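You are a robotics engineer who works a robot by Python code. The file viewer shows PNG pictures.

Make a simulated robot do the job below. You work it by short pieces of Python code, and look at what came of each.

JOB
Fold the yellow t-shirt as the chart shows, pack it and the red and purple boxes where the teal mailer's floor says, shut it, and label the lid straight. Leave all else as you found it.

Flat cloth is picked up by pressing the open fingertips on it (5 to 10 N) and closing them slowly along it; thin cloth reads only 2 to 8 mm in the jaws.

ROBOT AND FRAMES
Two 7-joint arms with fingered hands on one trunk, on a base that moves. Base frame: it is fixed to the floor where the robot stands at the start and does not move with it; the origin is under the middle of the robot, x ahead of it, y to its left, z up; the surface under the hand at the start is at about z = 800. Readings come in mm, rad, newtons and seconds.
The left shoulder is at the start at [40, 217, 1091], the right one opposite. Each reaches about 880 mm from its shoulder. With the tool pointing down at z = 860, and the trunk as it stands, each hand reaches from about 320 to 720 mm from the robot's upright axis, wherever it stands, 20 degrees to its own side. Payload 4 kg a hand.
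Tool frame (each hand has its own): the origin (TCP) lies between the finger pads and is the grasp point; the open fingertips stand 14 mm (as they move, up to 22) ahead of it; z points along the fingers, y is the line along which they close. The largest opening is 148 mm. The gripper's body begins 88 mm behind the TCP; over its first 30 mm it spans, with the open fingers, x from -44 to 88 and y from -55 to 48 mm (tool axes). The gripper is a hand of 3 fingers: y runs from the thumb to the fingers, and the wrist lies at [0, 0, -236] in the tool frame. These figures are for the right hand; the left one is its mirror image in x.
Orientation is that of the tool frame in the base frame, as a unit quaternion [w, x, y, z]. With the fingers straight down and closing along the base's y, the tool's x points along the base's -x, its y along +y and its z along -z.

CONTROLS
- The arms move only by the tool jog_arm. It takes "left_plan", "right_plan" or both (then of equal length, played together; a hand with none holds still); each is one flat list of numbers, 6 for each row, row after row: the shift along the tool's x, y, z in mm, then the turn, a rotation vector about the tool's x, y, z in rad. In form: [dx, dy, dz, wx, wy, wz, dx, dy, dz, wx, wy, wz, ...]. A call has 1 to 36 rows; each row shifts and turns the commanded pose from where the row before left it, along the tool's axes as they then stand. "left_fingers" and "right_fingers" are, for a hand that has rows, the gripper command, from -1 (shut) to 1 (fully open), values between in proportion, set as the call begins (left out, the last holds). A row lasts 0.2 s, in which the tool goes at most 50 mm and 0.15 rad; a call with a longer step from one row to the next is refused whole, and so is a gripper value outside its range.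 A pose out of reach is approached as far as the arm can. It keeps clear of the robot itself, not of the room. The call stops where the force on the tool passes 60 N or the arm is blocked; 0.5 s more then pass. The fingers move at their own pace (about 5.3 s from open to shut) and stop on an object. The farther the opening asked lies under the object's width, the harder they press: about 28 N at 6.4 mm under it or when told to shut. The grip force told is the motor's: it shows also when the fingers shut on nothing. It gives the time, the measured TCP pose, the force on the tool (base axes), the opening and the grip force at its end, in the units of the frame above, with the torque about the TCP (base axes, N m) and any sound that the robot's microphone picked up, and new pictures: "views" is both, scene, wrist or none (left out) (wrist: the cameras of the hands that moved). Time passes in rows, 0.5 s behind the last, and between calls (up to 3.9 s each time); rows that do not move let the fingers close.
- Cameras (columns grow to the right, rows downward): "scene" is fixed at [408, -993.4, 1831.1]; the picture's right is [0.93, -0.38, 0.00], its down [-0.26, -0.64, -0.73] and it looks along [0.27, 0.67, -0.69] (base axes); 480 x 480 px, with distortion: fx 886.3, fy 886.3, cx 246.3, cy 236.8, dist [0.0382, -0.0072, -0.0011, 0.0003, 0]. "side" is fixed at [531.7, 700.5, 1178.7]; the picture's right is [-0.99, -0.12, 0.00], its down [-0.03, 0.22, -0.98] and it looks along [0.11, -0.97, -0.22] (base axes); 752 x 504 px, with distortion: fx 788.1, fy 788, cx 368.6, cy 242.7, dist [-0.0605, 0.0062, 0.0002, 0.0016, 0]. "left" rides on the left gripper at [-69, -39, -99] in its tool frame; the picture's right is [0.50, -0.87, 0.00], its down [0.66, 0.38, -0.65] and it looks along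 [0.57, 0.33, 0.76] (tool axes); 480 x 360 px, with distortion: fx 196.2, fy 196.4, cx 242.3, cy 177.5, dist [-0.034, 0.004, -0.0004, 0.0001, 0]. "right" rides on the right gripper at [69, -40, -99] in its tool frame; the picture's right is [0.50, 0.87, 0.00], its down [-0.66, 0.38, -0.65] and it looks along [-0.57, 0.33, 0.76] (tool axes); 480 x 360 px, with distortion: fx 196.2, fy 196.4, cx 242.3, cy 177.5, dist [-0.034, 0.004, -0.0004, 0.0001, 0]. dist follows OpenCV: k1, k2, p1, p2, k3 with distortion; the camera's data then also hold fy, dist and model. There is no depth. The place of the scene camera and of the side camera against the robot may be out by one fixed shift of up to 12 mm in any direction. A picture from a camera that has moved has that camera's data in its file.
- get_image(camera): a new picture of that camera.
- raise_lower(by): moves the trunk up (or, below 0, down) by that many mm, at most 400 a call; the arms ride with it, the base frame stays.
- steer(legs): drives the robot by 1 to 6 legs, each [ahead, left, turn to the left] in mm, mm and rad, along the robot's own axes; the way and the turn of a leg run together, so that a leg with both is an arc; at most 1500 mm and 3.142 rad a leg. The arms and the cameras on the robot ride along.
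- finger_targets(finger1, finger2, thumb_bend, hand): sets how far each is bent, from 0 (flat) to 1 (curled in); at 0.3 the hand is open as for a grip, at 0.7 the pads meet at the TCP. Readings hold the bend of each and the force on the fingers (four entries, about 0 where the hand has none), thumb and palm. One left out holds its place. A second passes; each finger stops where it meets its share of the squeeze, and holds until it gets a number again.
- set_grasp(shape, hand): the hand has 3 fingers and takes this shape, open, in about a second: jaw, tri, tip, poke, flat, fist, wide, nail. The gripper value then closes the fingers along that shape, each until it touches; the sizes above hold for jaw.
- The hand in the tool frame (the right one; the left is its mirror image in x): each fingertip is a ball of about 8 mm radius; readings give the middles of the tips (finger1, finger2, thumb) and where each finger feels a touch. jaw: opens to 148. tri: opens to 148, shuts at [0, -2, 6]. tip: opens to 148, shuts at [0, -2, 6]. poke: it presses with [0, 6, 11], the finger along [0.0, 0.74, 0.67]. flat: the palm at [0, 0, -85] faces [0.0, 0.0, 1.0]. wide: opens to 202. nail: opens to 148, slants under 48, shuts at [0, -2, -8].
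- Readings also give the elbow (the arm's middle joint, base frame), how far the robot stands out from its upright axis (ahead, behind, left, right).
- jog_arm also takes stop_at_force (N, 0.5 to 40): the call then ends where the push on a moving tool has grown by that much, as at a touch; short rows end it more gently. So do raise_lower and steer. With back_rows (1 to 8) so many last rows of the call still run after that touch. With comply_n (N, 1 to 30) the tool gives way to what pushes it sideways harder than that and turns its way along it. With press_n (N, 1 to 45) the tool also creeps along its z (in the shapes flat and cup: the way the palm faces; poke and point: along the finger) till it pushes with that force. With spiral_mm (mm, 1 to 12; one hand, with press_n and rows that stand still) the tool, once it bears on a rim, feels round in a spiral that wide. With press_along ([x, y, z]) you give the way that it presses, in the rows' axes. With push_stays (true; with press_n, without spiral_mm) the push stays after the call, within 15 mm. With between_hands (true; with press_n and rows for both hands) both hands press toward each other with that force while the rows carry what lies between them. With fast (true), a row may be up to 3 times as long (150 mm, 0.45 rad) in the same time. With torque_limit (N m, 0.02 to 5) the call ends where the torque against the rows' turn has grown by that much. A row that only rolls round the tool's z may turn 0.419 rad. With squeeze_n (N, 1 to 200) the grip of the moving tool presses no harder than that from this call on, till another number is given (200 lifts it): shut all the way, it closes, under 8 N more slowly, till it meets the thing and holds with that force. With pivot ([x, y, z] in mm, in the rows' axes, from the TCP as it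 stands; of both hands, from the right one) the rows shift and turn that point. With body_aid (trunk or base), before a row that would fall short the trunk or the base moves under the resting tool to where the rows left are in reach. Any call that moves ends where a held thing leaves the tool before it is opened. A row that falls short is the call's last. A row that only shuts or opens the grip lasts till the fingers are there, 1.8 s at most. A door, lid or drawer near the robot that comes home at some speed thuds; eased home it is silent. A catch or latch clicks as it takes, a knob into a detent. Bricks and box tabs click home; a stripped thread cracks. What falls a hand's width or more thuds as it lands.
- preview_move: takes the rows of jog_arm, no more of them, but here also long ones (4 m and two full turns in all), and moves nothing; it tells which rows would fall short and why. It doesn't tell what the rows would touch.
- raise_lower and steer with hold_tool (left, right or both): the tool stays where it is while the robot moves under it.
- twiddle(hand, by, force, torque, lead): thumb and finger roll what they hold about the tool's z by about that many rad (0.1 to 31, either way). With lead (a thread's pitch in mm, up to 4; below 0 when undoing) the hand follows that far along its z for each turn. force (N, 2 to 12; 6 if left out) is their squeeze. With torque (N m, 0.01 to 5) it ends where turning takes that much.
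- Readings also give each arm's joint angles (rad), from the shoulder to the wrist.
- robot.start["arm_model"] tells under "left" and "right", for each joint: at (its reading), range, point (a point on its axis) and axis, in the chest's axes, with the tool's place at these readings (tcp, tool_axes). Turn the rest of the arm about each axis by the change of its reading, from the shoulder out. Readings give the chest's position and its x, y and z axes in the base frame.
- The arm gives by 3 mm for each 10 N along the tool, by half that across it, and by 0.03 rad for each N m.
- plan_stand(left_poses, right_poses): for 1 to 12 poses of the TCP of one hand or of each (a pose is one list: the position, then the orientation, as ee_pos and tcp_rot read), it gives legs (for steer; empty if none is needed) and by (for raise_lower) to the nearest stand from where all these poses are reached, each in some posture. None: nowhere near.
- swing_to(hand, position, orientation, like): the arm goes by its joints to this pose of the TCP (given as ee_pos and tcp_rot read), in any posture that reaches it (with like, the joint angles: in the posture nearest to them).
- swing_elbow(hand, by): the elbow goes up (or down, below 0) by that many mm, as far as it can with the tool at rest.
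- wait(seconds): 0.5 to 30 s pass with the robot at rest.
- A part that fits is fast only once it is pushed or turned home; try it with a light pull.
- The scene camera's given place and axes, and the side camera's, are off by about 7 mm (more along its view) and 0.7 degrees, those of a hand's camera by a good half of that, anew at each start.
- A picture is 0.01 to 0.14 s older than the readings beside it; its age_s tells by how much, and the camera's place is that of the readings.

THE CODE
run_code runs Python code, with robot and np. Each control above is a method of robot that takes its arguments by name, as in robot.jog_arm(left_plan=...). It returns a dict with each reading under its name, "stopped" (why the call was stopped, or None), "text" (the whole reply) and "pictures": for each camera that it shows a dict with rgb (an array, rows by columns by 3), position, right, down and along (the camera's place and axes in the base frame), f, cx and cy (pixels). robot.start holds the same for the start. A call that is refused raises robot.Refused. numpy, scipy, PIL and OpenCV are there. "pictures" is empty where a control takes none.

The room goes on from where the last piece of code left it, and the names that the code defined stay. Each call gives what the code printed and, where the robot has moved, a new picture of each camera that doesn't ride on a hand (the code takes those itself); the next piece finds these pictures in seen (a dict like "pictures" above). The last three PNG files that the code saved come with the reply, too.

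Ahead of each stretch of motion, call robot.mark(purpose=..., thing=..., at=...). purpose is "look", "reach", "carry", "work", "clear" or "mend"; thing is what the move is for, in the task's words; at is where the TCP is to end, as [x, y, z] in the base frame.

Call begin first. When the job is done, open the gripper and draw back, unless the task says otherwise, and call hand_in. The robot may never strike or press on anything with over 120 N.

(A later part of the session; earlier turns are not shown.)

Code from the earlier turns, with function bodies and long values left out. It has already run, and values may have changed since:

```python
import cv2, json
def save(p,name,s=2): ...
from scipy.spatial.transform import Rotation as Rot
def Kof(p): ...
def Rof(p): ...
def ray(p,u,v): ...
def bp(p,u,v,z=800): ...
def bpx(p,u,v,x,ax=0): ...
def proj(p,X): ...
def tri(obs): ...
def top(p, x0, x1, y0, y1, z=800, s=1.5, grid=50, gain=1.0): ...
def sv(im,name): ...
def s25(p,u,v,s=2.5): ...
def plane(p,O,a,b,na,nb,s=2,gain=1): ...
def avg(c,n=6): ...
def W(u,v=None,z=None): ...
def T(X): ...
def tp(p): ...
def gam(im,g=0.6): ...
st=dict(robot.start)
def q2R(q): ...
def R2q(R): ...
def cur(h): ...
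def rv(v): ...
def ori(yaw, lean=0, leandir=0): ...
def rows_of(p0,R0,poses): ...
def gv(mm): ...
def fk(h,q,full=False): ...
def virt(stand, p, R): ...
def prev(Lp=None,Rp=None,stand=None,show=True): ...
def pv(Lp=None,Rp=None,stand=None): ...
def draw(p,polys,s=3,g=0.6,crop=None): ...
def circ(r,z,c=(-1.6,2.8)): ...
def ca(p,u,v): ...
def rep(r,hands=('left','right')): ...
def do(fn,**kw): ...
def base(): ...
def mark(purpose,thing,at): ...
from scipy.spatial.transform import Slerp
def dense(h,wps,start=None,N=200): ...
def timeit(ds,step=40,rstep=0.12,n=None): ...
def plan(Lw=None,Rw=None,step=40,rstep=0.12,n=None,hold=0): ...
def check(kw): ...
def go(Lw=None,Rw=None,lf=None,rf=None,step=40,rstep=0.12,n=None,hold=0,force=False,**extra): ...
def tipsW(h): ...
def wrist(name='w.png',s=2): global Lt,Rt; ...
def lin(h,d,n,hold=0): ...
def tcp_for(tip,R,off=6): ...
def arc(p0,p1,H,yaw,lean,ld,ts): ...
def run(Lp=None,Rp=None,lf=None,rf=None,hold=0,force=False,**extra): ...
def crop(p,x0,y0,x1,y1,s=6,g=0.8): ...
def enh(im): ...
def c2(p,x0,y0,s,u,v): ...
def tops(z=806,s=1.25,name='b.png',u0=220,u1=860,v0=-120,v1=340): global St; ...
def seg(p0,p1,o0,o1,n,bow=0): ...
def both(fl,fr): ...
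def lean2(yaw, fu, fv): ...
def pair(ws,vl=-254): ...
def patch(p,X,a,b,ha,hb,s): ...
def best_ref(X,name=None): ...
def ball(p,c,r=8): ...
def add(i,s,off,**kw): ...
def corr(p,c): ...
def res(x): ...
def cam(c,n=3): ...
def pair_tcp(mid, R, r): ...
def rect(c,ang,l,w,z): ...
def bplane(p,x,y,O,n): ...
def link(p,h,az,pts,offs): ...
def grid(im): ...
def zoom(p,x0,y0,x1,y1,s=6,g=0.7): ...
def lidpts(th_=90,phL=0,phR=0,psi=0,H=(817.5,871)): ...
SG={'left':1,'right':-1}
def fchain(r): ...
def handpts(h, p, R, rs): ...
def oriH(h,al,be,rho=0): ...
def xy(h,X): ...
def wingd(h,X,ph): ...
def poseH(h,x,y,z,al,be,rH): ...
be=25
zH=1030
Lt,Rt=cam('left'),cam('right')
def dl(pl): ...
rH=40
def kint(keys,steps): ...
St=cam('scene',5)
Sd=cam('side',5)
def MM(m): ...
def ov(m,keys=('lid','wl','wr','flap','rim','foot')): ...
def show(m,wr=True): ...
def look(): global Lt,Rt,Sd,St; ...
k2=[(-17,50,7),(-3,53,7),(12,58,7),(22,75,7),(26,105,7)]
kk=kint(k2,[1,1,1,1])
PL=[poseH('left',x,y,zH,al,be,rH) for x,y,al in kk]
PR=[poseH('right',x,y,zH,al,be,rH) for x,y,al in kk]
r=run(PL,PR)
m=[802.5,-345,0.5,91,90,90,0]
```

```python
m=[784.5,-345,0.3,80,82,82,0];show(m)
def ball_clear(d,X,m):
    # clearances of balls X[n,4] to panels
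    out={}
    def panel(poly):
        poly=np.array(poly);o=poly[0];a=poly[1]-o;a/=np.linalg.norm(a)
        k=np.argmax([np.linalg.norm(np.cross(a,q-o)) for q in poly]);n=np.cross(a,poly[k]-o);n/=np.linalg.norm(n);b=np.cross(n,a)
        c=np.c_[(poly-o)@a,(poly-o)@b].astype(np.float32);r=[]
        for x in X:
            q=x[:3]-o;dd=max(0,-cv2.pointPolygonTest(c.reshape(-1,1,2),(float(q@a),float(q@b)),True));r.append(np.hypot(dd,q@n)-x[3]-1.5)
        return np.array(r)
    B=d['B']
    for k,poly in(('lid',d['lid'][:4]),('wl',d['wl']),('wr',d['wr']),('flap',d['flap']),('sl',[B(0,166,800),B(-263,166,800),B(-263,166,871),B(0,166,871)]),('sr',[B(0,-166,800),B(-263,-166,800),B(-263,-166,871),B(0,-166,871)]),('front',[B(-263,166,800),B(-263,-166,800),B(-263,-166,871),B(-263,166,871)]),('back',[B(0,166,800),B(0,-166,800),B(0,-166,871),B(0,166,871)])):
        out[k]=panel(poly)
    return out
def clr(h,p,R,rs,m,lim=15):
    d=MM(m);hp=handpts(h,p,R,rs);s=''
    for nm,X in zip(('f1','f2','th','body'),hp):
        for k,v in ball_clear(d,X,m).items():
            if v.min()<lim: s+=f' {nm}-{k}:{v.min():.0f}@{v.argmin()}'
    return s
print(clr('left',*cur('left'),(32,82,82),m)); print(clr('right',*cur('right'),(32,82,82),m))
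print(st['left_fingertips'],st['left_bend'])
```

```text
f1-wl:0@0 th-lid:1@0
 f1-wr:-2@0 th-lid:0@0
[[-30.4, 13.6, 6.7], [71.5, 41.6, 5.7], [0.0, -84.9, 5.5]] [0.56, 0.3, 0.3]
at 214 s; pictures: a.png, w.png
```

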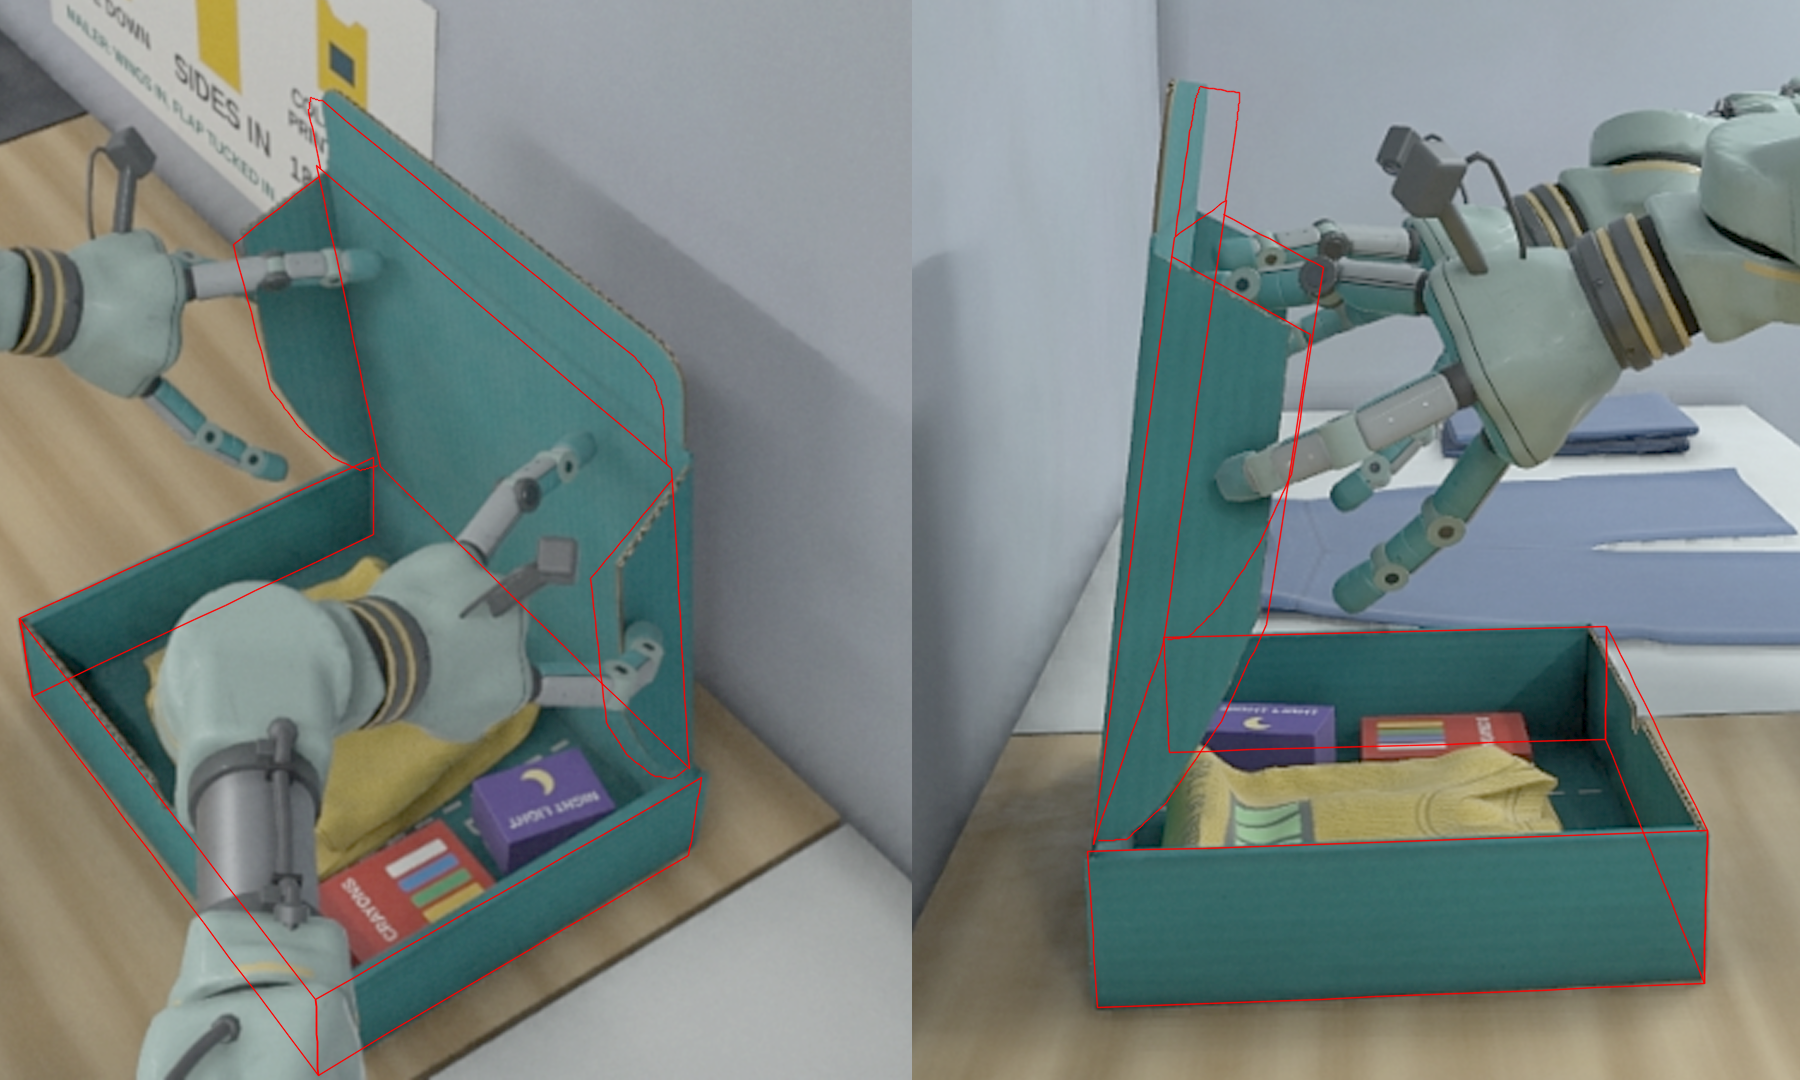

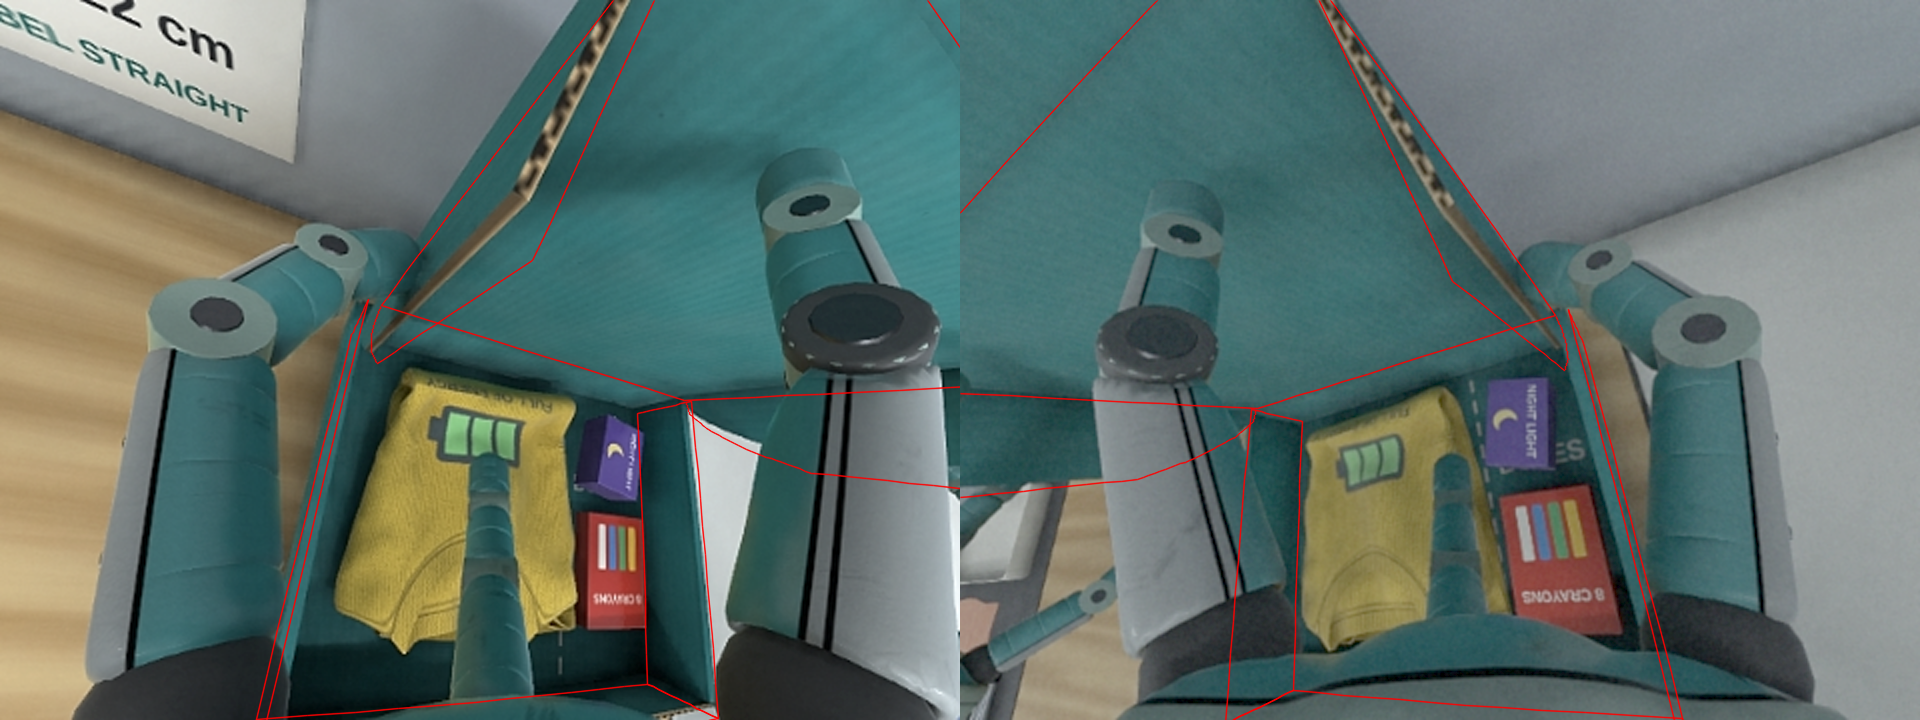

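```python
m=[787,-344.5,1.2,82.5,81,81,0]
def oriP(h,al,be):
    a,b=np.radians(al),np.radians(be);rho=np.degrees(np.arctan2(-np.sin(a)*np.sin(b),np.cos(a)))
    return oriH(h,al,be,rho*0.7)
def wingpose(h,m,s,w,al,be,off=0):
    d=MM(m);sg=SG[h];ph=np.radians(m[4] if h=='left' else m[5]);R=oriP(h,al,be)
    c=d['P'](s,sg*(158+w*np.cos(ph)),w*np.sin(ph));n=sg*np.sin(ph)*d['V']-np.cos(ph)*d['n']
    tips=np.array([[7,4,6],[-7,4,6],[0,-8,6.]])@R.T
    k=(tips@n).min();mid=tips[np.argsort(tips@n)[:2]].mean(0);mid=mid-(mid@n)*n
    return c+n*(10.8-k+off)-mid,R
rel={};appr={}
for h in('left','right'):
    p0,R0=cur(h);sg=SG[h];V=np.array([0,sg,0.])
    e=wingpose(h,[787,-344.5,1.2,86,65,65,0],205,40,52,28)
    stand=(e[0]+V*62+[-42,0,5],e[1])
    sl=Slerp([0,1],Rot.from_matrix([R0,e[1]]))
    rel[h]=[(p0+V*24+[3,0,0],sl(0.08).as_matrix()),(p0+V*50+[-12,0,8],sl(0.4).as_matrix()),(p0*0.25+stand[0]*0.75+V*10+[-14,0,0],sl(0.8).as_matrix()),stand]
    print(h,p0.round(),stand[0].round(),e[0].round(),(e[0]-236*e[1][:,2]).round())
    for p,R in timeit([dense(h,rel[h])],14,0.08)[0]:
        print(p.round(),clr(h,p,R,(38,82,82),[787,-344.5,1.2,85,66,66,0]))
    appr[h]=e;print('contact',clr(h,*e,(8,8,8),[787,-344.5,1.2,86,65,65,0]))
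seq=[([787,-344.5,1.2,86,65,65,0],52,28),([787,-344.5,1.2,84,80,80,0],53,28),([787,-344.5,1.2,80,97,97,0],55,28),([790,-344.5,1,65,97,97,0],60,30),([794,-344.5,.8,50,97,97,0],64,32),([798,-344.5,.6,35,95,95,0],66,35),([800,-344.5,.5,22,93,93,0],66,38)]
PP={h:[wingpose(h,mm,205,40,al,be) for mm,al,be in seq] for h in SG}
for (mm,al,be),(p,R) in zip(seq,PP['left']): print(mm[3:5],p.round(),clr('left',p,R,(8,8,8),mm))
pv(rel['left']+PP['left'],rel['right']+PP['right'])
```

```text
left [ 702. -201. 1032.] [ 695.  -91. 1080.] [ 737. -153. 1075.] [ 609.   11. 1186.]
[ 703. -197. 1032.]  f1-wl:-7@0
[ 705. -187. 1032.]  f1-wl:3@0
[ 705. -175. 1032.]  f1-wl:14@0
[ 700. -167. 1034.] 
[ 694. -159. 1037.] 
[ 689. -149. 1041.]  th-wl:15@2
[ 687. -139. 1047.]  th-wl:9@0
[ 685. -128. 1054.]  th-wl:10@0
[ 683. -118. 1061.] 
[ 683. -109. 1068.] 
[ 685.  -99. 1075.] 
[ 691.  -92. 1079.] 
[ 695.  -91. 1080.] 
contact  f1-wl:12@0 f2-wl:-1@7 th-wl:2@0
right [ 705. -487. 1033.] [ 703. -600. 1080.] [ 745. -538. 1075.] [ 616. -702. 1186.]
[ 706. -491. 1033.]  f1-wr:-6@0
[ 708. -501. 1033.]  f1-wr:-1@0
[ 707. -513. 1033.]  f1-wr:10@0
[ 703. -521. 1035.] 
[ 696. -529. 1038.] 
[ 692. -539. 1042.] 
[ 691. -550. 1048.]  th-wr:13@0
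[ 690. -561. 1055.]  th-wr:13@0
[ 690. -572. 1062.] 
[ 689. -582. 1068.] 
[ 692. -592. 1075.] 
[ 699. -599. 1079.] 
[ 703. -600. 1080.] 
contact  f1-wr:12@0 f2-wr:-2@8 th-wr:2@0
[86, 65] [ 737. -153. 1075.]  f1-wl:12@0 f2-wl:-1@7 th-wl:2@0
[84, 80] [ 724. -163. 1073.]  f1-wl:9@0 f2-wl:0@0 th-wl:-0@0
[80, 97] [ 707. -174. 1068.]  f1-wl:9@0 f2-wl:3@0 th-wl:-0@0
[65, 97] [ 663. -174. 1041.]  f1-wl:9@0 f2-wl:4@0 th-wl:-0@0
[50, 97] [ 629. -174. 1003.]  f1-wl:9@0 f2-wl:4@0 th-lid:9@16 th-wl:-0@0
[35, 95] [ 605. -172.  957.]  f1-wl:9@0 f2-wl:4@0 th-lid:6@14 th-wl:-0@0
[22, 93] [ 594. -171.  912.]  f1-wl:10@0 f2-wl:3@0 th-lid:5@13 th-wl:0@0
['every row is in reach']
at 214 s; pictures: scene, side
```

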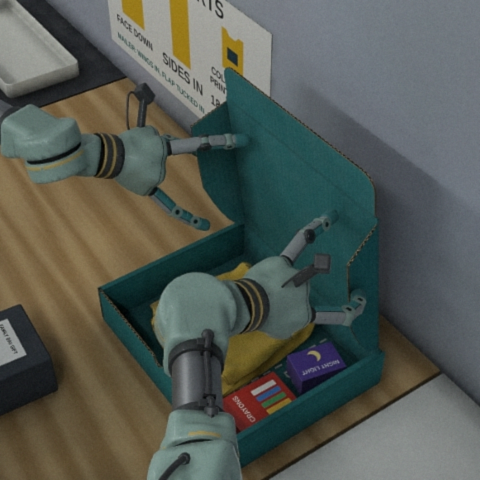

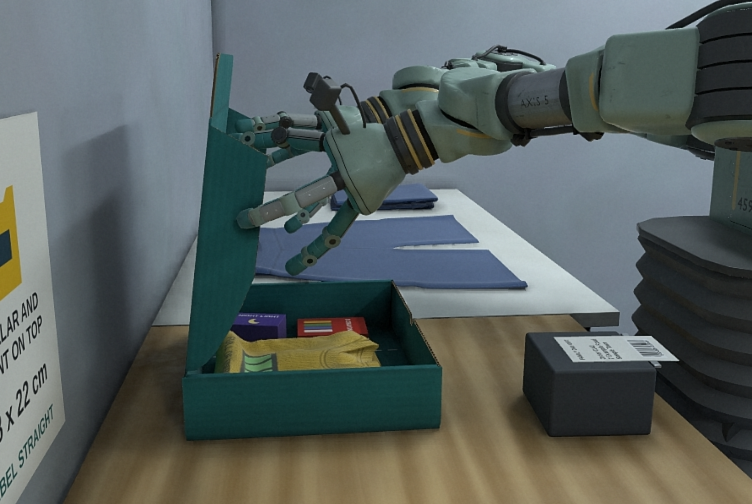

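```python
for h in SG:
    rel[h][1]=(rel[h][1][0]+[-8,0,0],rel[h][1][1]);rel[h][2]=(rel[h][2][0]+[-10,0,0],rel[h][2][1]);rel[h][3]=(rel[h][3][0]+[-4,0,0],rel[h][3][1])
    print([clr(h,p,R,(38,82,82),[787,-344.5,1.2,83,66,66,0],16) for p,R in timeit([dense(h,rel[h])],14,0.08)[0]])
mark('reach','mailer wings',rel['left'][-1][0])
go(rel['left'],rel['right'],step=20,rstep=0.11)
look()
m=[787,-344.5,1.2,85,66,66,0];show(m)
```

```text
[' f1-wl:-5@0 th-lid:13@0', ' f1-wl:5@0 th-lid:12@0', ' f1-wl:16@0 th-lid:13@0', '', '', ' th-wl:14@0', ' th-wl:10@0', ' th-wl:14@0', '', '', '', '', '']
[' f1-wr:-11@0 th-lid:15@0', ' f1-wr:-0@0 th-lid:14@0', ' f1-wr:11@0 th-lid:16@0', '', '', '', ' th-wr:14@0', '', '', '', '', '', '']
rows 10
t 216.7 stopped None
left p [ 690.7  -91.2 1080.7] z [ 0.54 -0.7  -0.47] y [-0.17  0.45 -0.87] F [0.4 2.  0.9] w 87.4 gf 0.0 ff [0.0, 0.0, 0.1, 0.0, 0.0, 0.0] elb [ 292.  148. 1142.]
right p [ 698.5 -600.6 1080.2] z [ 0.54  0.7  -0.47] y [-0.17 -0.45 -0.88] F [ 3.  -2.4  3. ] w 85.0 gf 0.1 ff [0.0, 0.1, 0.0, 0.0, 0.0, 0.0] elb [ 292. -781. 1137.]
  > left joints allow a turn about the tool's z of: [1.92, -4.712]
  > right joints allow a turn about the tool's z of: [4.712, -1.571]
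at 217 s; pictures: scene, side, a.png, w.png
```

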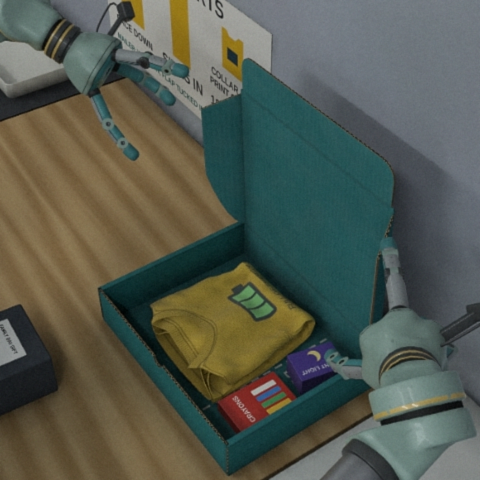

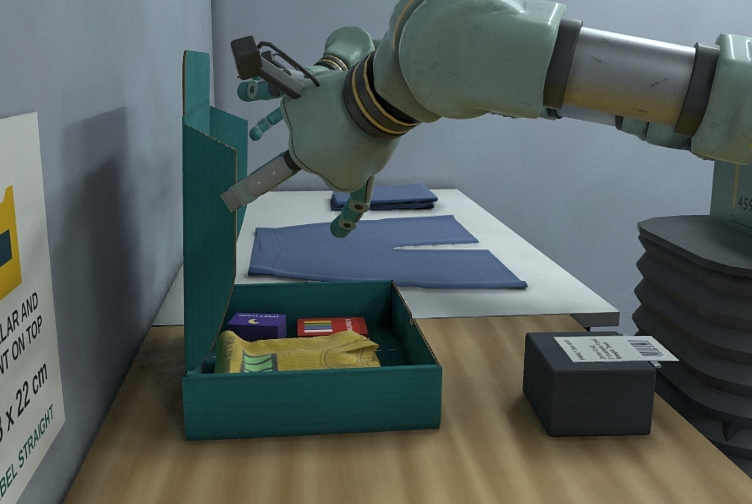

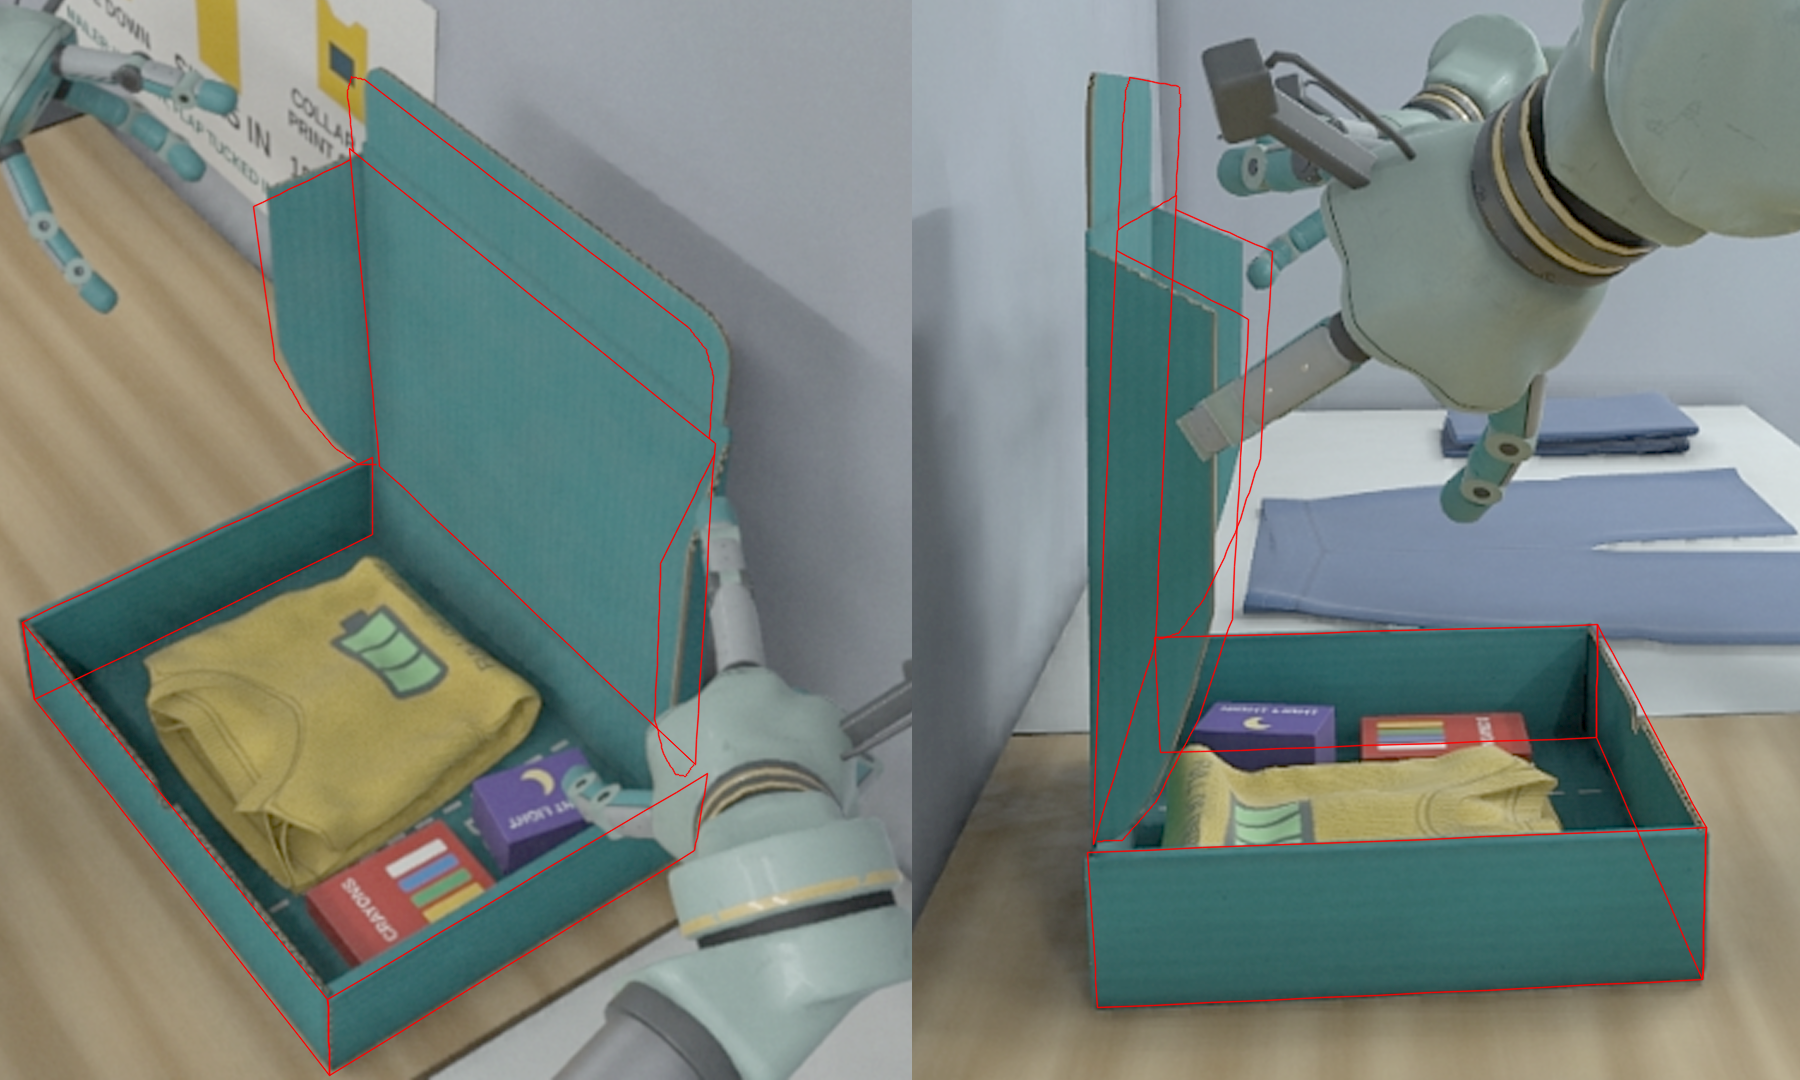

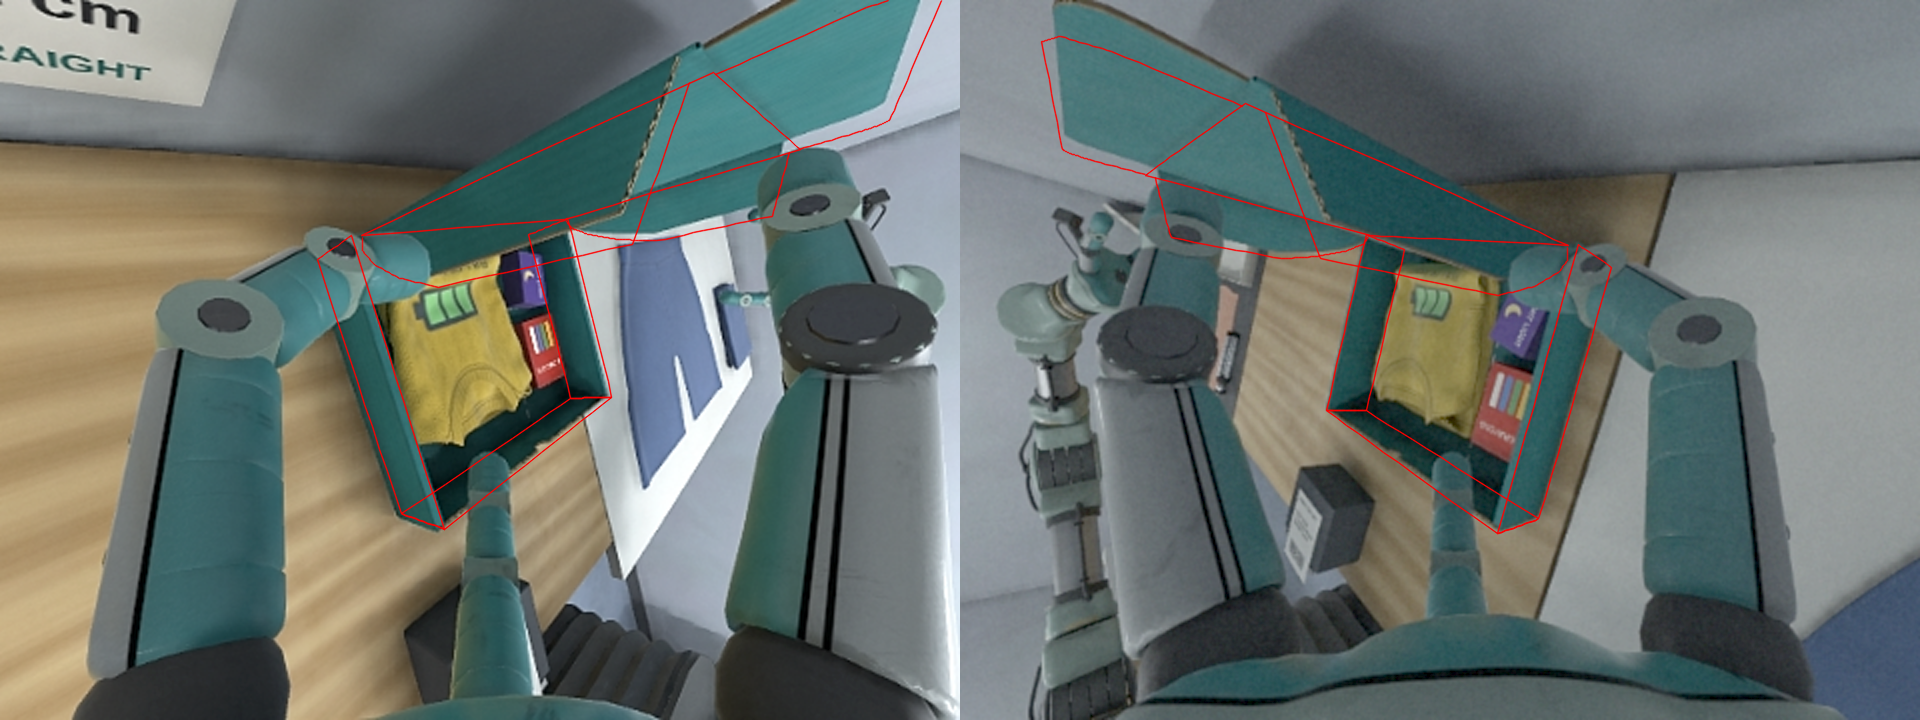

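```python
from scipy.optimize import least_squares
def a2(x,y):
    return (St,(x+.5)/2.4-.5+90,(y+.5)/2.4-.5+30) if x<912 else (Sd,(x-912+.5)/2.4-.5+110,(y+.5)/2.4-.5+20)
def w2(x,y):
    return (Lt,(x+.5)/2-.5,(y+.5)/2-.5) if x<960 else (Rt,(x-960+.5)/2-.5,(y+.5)/2-.5)
def fitm(m,free,obs):
    def f(x):
        mm=list(m)
        for i,v in zip(free,x): mm[i]=v
        d=MM(mm);r=[]
        for (k,i),(p,x_,y_) in obs:
            X=d[k][i];dist=np.linalg.norm(X-np.array(p['position']))
            r+=list((proj(p,X[None])[0]-[x_,y_])*dist/p['f'])
        return np.array(r)
    s=least_squares(f,[m[i] for i in free]);mm=list(m)
    for i,v in zip(free,s.x): mm[i]=round(float(v),1)
    print(mm,s.fun.round(1));return mm
obs=[(('wl',5),a2(268,186)),(('wr',5),a2(692,540)),(('wl',5),a2(1215,310)),(('wr',5),a2(1243,241)),(('lid',1),a2(1090,231)),(('wl',5),w2(625,211)),(('lid',1),w2(697,45)),(('wr',5),w2(1328,219)),(('lid',2),w2(1254,78)),(('rim',1),a2(22,621)),(('rim',2),a2(328,996)),(('rim',1),a2(1706,830)),(('rim',2),a2(1592,625)),(('rim',1),w2(441,528)),(('rim',2),w2(1498,533)),(('rim',2),w2(611,398)),(('rim',1),w2(1327,411))]
m=fitm(m,[0,1,2,3,4,5],obs)
u0,v0,yw=m[:3]
seq=[([u0,v0,yw,m[3],m[4],m[5],0],50,28),([u0,v0,yw,87,70,70,0],51,28),([u0,v0,yw,85,84,84,0],53,28),([u0+1,v0,yw,81,98,98,0],55,28),([u0+5,v0,yw,65,98,98,0],60,30),([u0+9,v0,yw,50,97,97,0],64,32),([u0+13,v0,yw,35,95,95,0],66,35),([u0+15,v0,yw,22,93,93,0],66,38)]
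PP={h:[wingpose(h,mm,200,38,al,be) for mm,al,be in seq] for h in SG}
for (mm,al,be),(p,R) in zip(seq,PP['right']): print(mm[3:5],p.round(),clr('right',p,R,(8,8,8),mm))
pv(PP['left'],PP['right'])
```

```text
[787.3, -342.1, 1.5, 87.5, 59.5, 58.0, 0] [-3.1  1.4  0.1  5.6 -0.1  1.2  1.6  2.5 -0.7 -1.  -0.7 -0.3  4.7 -3.4
 -0.6  0.3 -3.3 -3.1 -1.   0.   0.3  0.4  0.6 -0.9  1.8 -0.1  2.5  1.6
 -1.5 -1.3 -0.4 -3.1 -2.  -1.5]
[87.5, 59.5] [ 757. -539. 1072.]  f1-wr:13@0 f2-wr:-6@9 th-wr:2@13
[87, 70] [ 749. -532. 1071.]  f1-wr:12@0 f2-wr:-1@8 th-wr:2@0
[85, 84] [ 737. -523. 1069.]  f1-wr:10@0 f2-wr:0@0 th-wr:0@0
[81, 98] [ 722. -516. 1064.]  f1-wr:9@0 f2-wr:3@0 th-wr:0@0
[65, 98] [ 676. -517. 1037.]  f1-wr:9@0 f2-wr:3@0 th-wr:0@0
[50, 97] [ 642. -519. 1001.]  f1-wr:9@0 f2-wr:4@0 th-lid:9@15 th-wr:0@0
[35, 95] [ 619. -521.  956.]  f1-wr:10@0 f2-wr:3@0 th-lid:5@13 th-wr:-0@0
[22, 93] [ 607. -523.  912.]  f1-wr:10@0 f2-wr:3@0 th-lid:4@12 th-wr:-0@0
['every row is in reach']
at 217 s; pictures: scene, side
```

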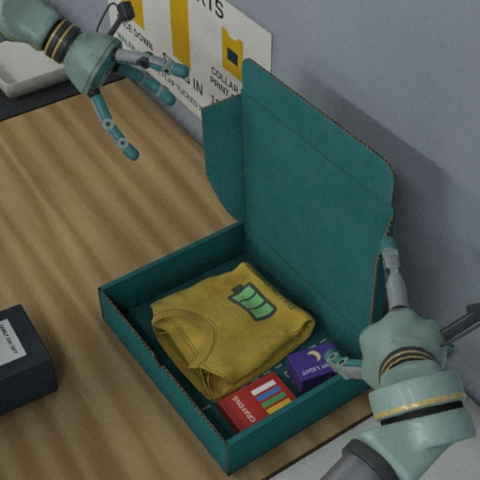

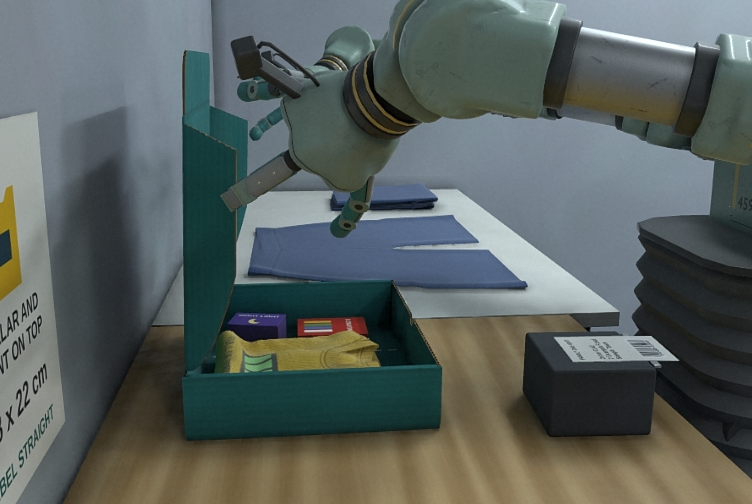

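```python
half={}
for h in SG:
    p0,R0=cur(h);p1,R1=PP[h][0]
    half[h]=(np.array([p1[0]-8,p0[1]-SG[h]*14,p1[2]+4]),R1)
    print(p0.round(),half[h][0].round(),p1.round(),[clr(h,p,R,(32,82,82),m,20) for p,R in timeit([dense(h,[half[h]])],14,0.08)[0]],'|',[clr(h,p,R,(20,45,45),m,20) for p,R in timeit([dense(h,[half[h]])],14,0.08)[0]])
mark('reach','mailer wings',PP['left'][0][0])
go([half['left']],[half['right']],lf=0,rf=0,n=8,squeeze_n=12)
print(st['left_fingertips'],st['right_fingertips'])
```

```text
[ 691.  -91. 1081.] [ 738. -105. 1076.] [ 746. -148. 1072.] ['', '', '', '', '', ''] | ['', '', '', '', '', '']
[ 699. -601. 1080.] [ 749. -587. 1076.] [ 757. -539. 1072.] ['', '', '', '', '', ''] | ['', '', '', '', '', '']
rows 8
t 219.8 stopped None
left p [ 739.  -105.1 1076.1] z [ 0.57 -0.68 -0.47] y [-0.17  0.46 -0.87] F [0.7 1.9 0.5] w 32.3 gf 0.0 ff [0.1, 0.1, 0.1, 0.0, 0.0, 0.0] elb [ 328.  102. 1141.]
right p [ 749.1 -586.6 1075.8] z [ 0.57  0.67 -0.47] y [-0.17 -0.46 -0.87] F [ 2.8 -2.3  2.8] w 34.4 gf 0.0 ff [0.0, 0.0, 0.1, 0.0, 0.1, 0.0] elb [ 335. -722. 1140.]
  > left joints allow a turn about the tool's z of: [1.745, -4.712]
  > right joints allow a turn about the tool's z of: [4.712, -1.396]
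[[-4.0, 2.3, 5.6], [37.2, 21.0, 5.8], [0.1, -25.6, 5.6]] [[2.5, 1.4, 5.9], [-35.3, 20.5, 5.6], [-0.4, -27.1, 6.1]]
at 220 s; pictures: scene, side
```

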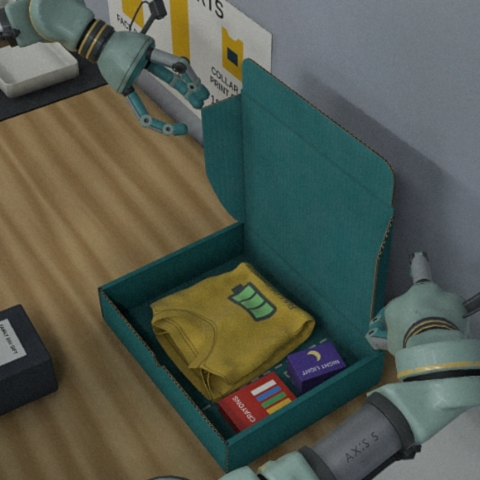

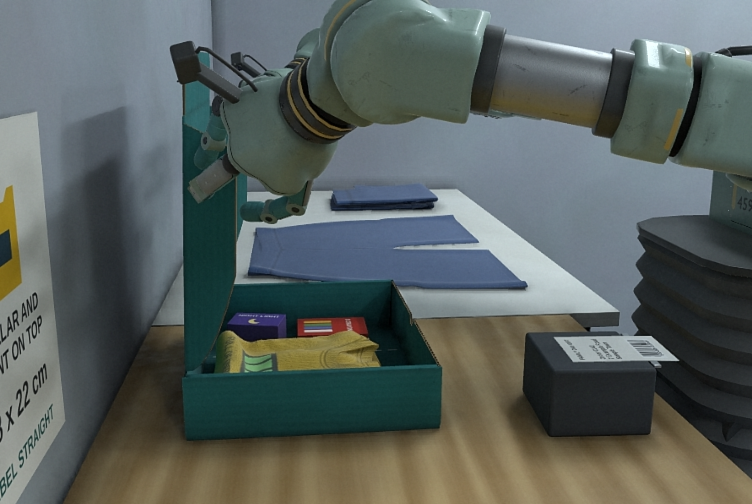

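```python
def refresh():
    r=robot.get_image(camera='left')
    st.update({k:v for k,v in r.items() if k not in('pictures','text')});return r
r=refresh()
print(st['time_s'],st['left_fingertips'],st['right_fingertips'],st['left_finger forces'],st['right_finger forces'],st['left_grip_force'])
look();show(m)
```

```text
219.8 [[-4.0, 2.3, 5.6], [37.2, 21.0, 5.8], [0.1, -25.6, 5.6]] [[2.5, 1.4, 5.9], [-35.3, 20.5, 5.6], [-0.4, -27.1, 6.1]] [0.1, 0.1, 0.1, 0.0, 0.0, 0.0] [0.0, 0.0, 0.1, 0.0, 0.1, 0.0] 0.0
at 221 s; pictures: a.png, w.png
```

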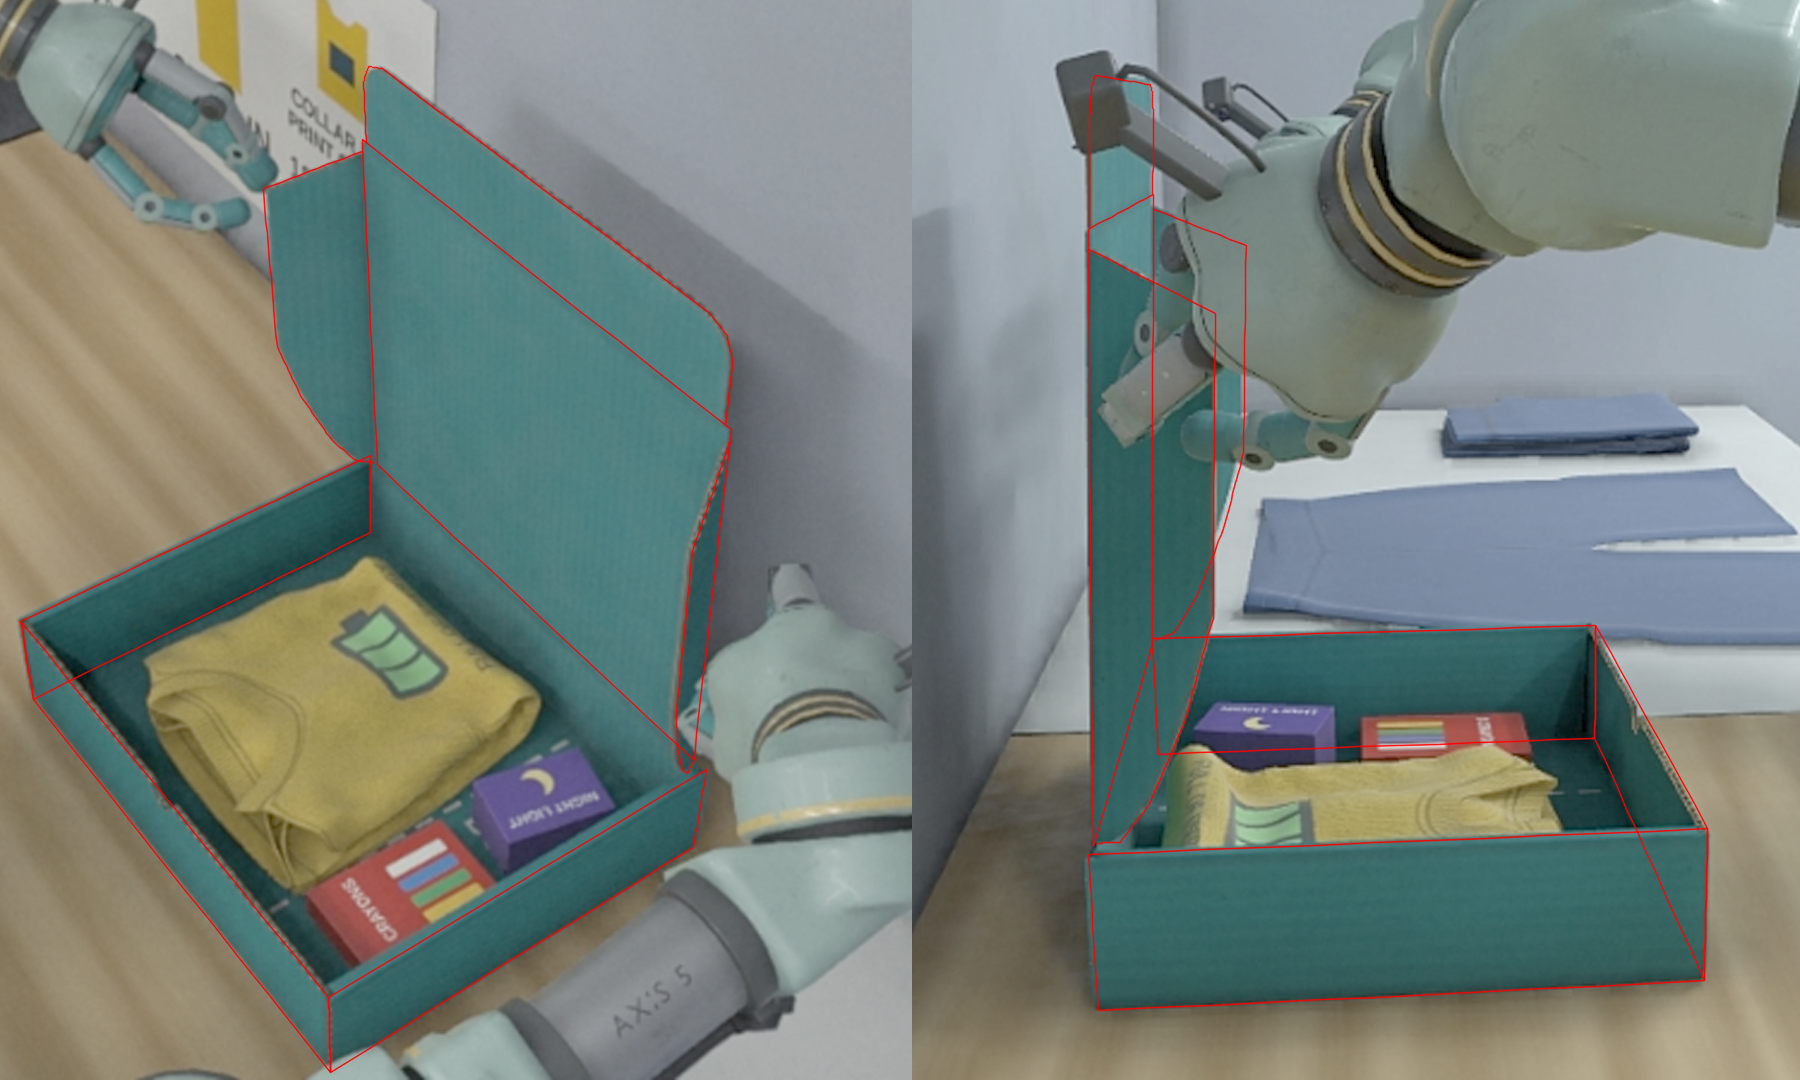

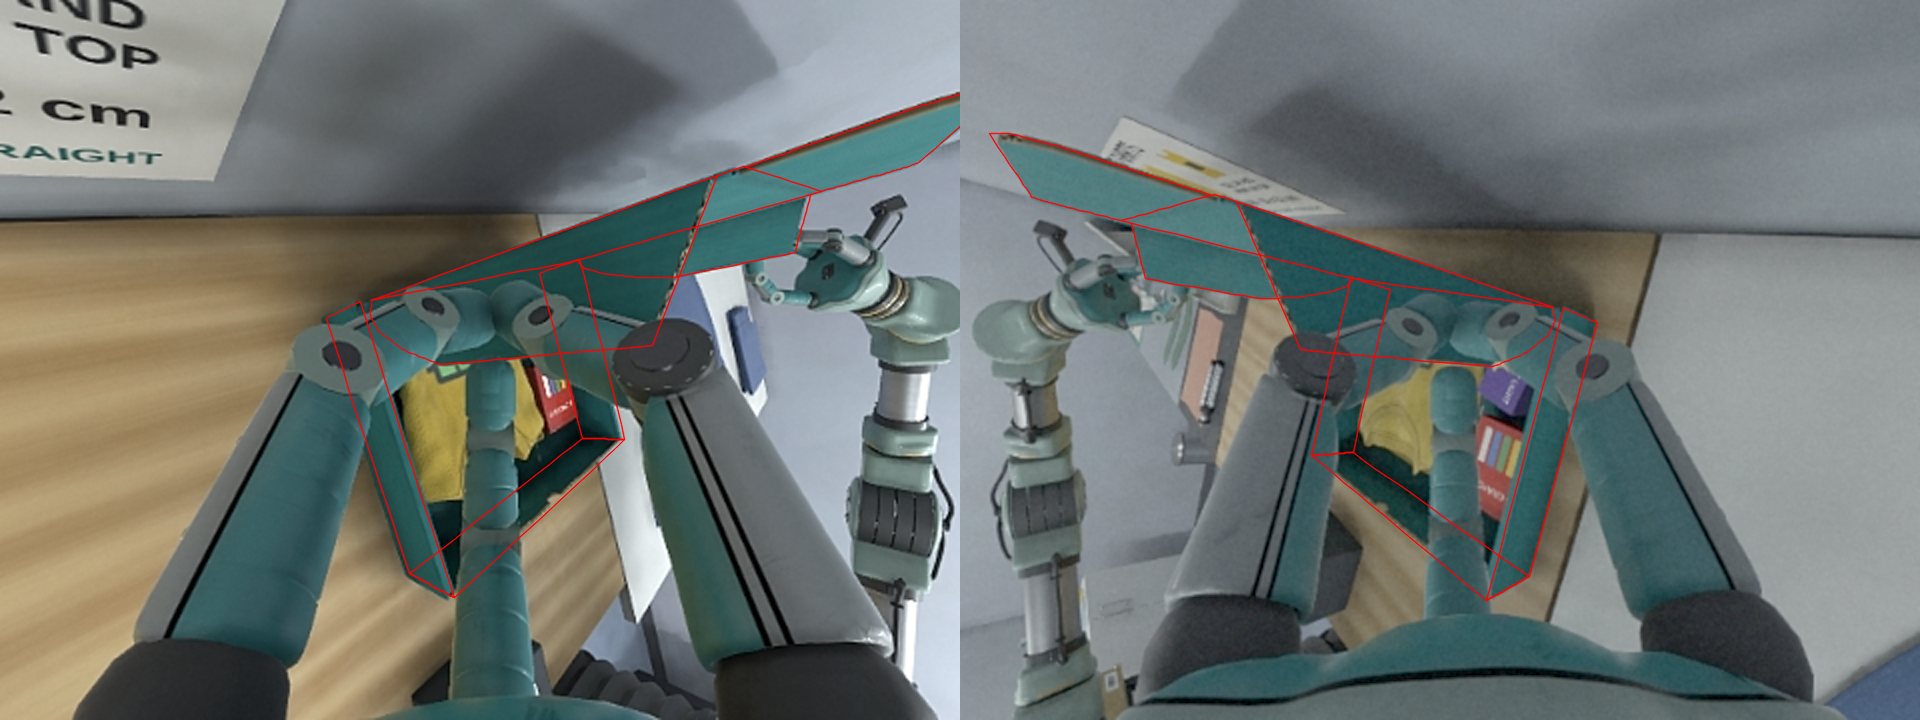

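```python
do('wait',seconds=0.5)
print(st['left_fingertips'],st['right_fingertips'],st['left_bend'],st['left_shape'])
```

```text
t 221.7 stopped None
left p [ 739.  -105.  1076.1] z [ 0.57 -0.68 -0.47] y [-0.17  0.46 -0.87] F [0.6 1.6 0.3] w 0.0 gf 0.1 ff [0.0, 0.0, 0.1, 0.0, 0.0, 0.0] elb [ 328.  102. 1141.]
right p [ 749.1 -586.6 1075.8] z [ 0.57  0.67 -0.47] y [-0.17 -0.46 -0.87] F [ 2.4 -2.3  2.9] w 0.0 gf 0.0 ff [0.0, 0.1, 0.1, 0.0, 0.0, 0.0] elb [ 335. -722. 1140.]
  > left_mean force: [0.3, 1.77, 0.4]
  > right_mean force: [2.96, -2.09, 2.91]
[[-4.0, 5.6, 7.3], [12.9, 6.0, 6.2], [0.3, -6.9, 7.4]] [[4.2, 5.9, 7.0], [-15.3, 8.3, 6.1], [0.0, -6.5, 6.6]] [0.7, 0.66, 0.7] jaw
at 222 s; pictures: scene, side
```

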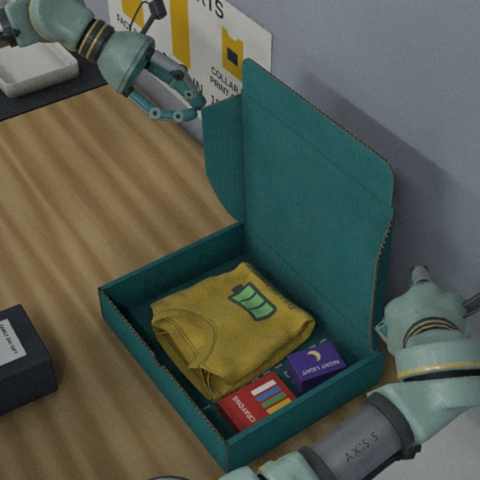

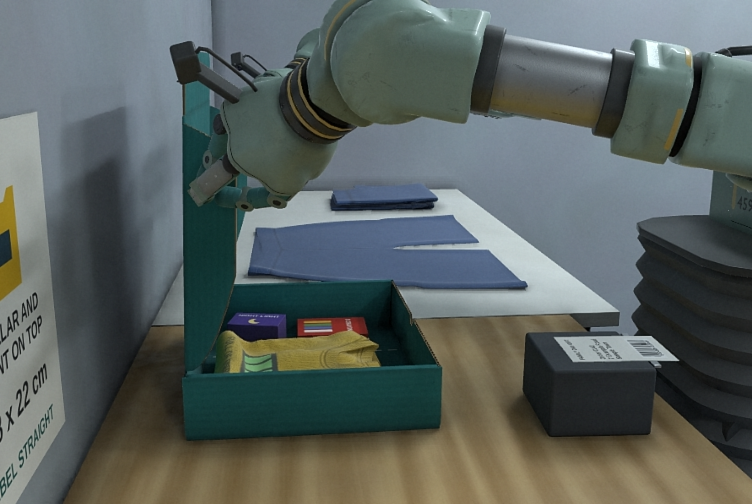

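```python
def wseq(keys,steps):
    kk=kint(keys,steps)
    return {h:[wingpose(h,[k[0],v0,yw,k[1],k[2],k[2],0],200,38,k[3],k[4],k[5]) for k in kk] for h in SG},kk
keys=[(u0,87.5,59,50,28,38),(u0,87.5,59,50,28,8),(u0,87,70,51,28,0),(u0,85,85,53,28,0),(u0+1,81,99,55,28,0),(u0+2,75,101,57,29,0)]
PP,kk=wseq(keys,[2,2,1,1,1])
mark('work','mailer wings and lid',PP['left'][-1][0])
run(PP['left'],PP['right'],stop_at_force=12)
look();m=[u0+2,v0,yw,75,99,99,0];show(m)
```

```text
t 227.1 stopped None
left p [ 694.5 -173.3 1056.3] z [ 0.48 -0.73 -0.48] y [-0.2   0.44 -0.87] F [1.6 4.8 0.8] w 0.0 gf 3.0 ff [0.0, 0.1, 0.0, 0.0, 0.0, 0.0] elb [ 321.  113. 1134.]
right p [ 702.7 -515.4 1055.7] z [ 0.48  0.73 -0.48] y [-0.21 -0.44 -0.87] F [ 3.8 -5.6  3.2] w 0.0 gf 3.1 ff [0.0, 0.0, 0.1, 0.0, 0.1, 0.0] elb [ 316. -754. 1128.]
  > left joints allow a turn about the tool's z of: [1.92, -4.712]
  > right joints allow a turn about the tool's z of: [4.712, -1.745]
at 227 s; pictures: scene, side, a.png, w.png
```

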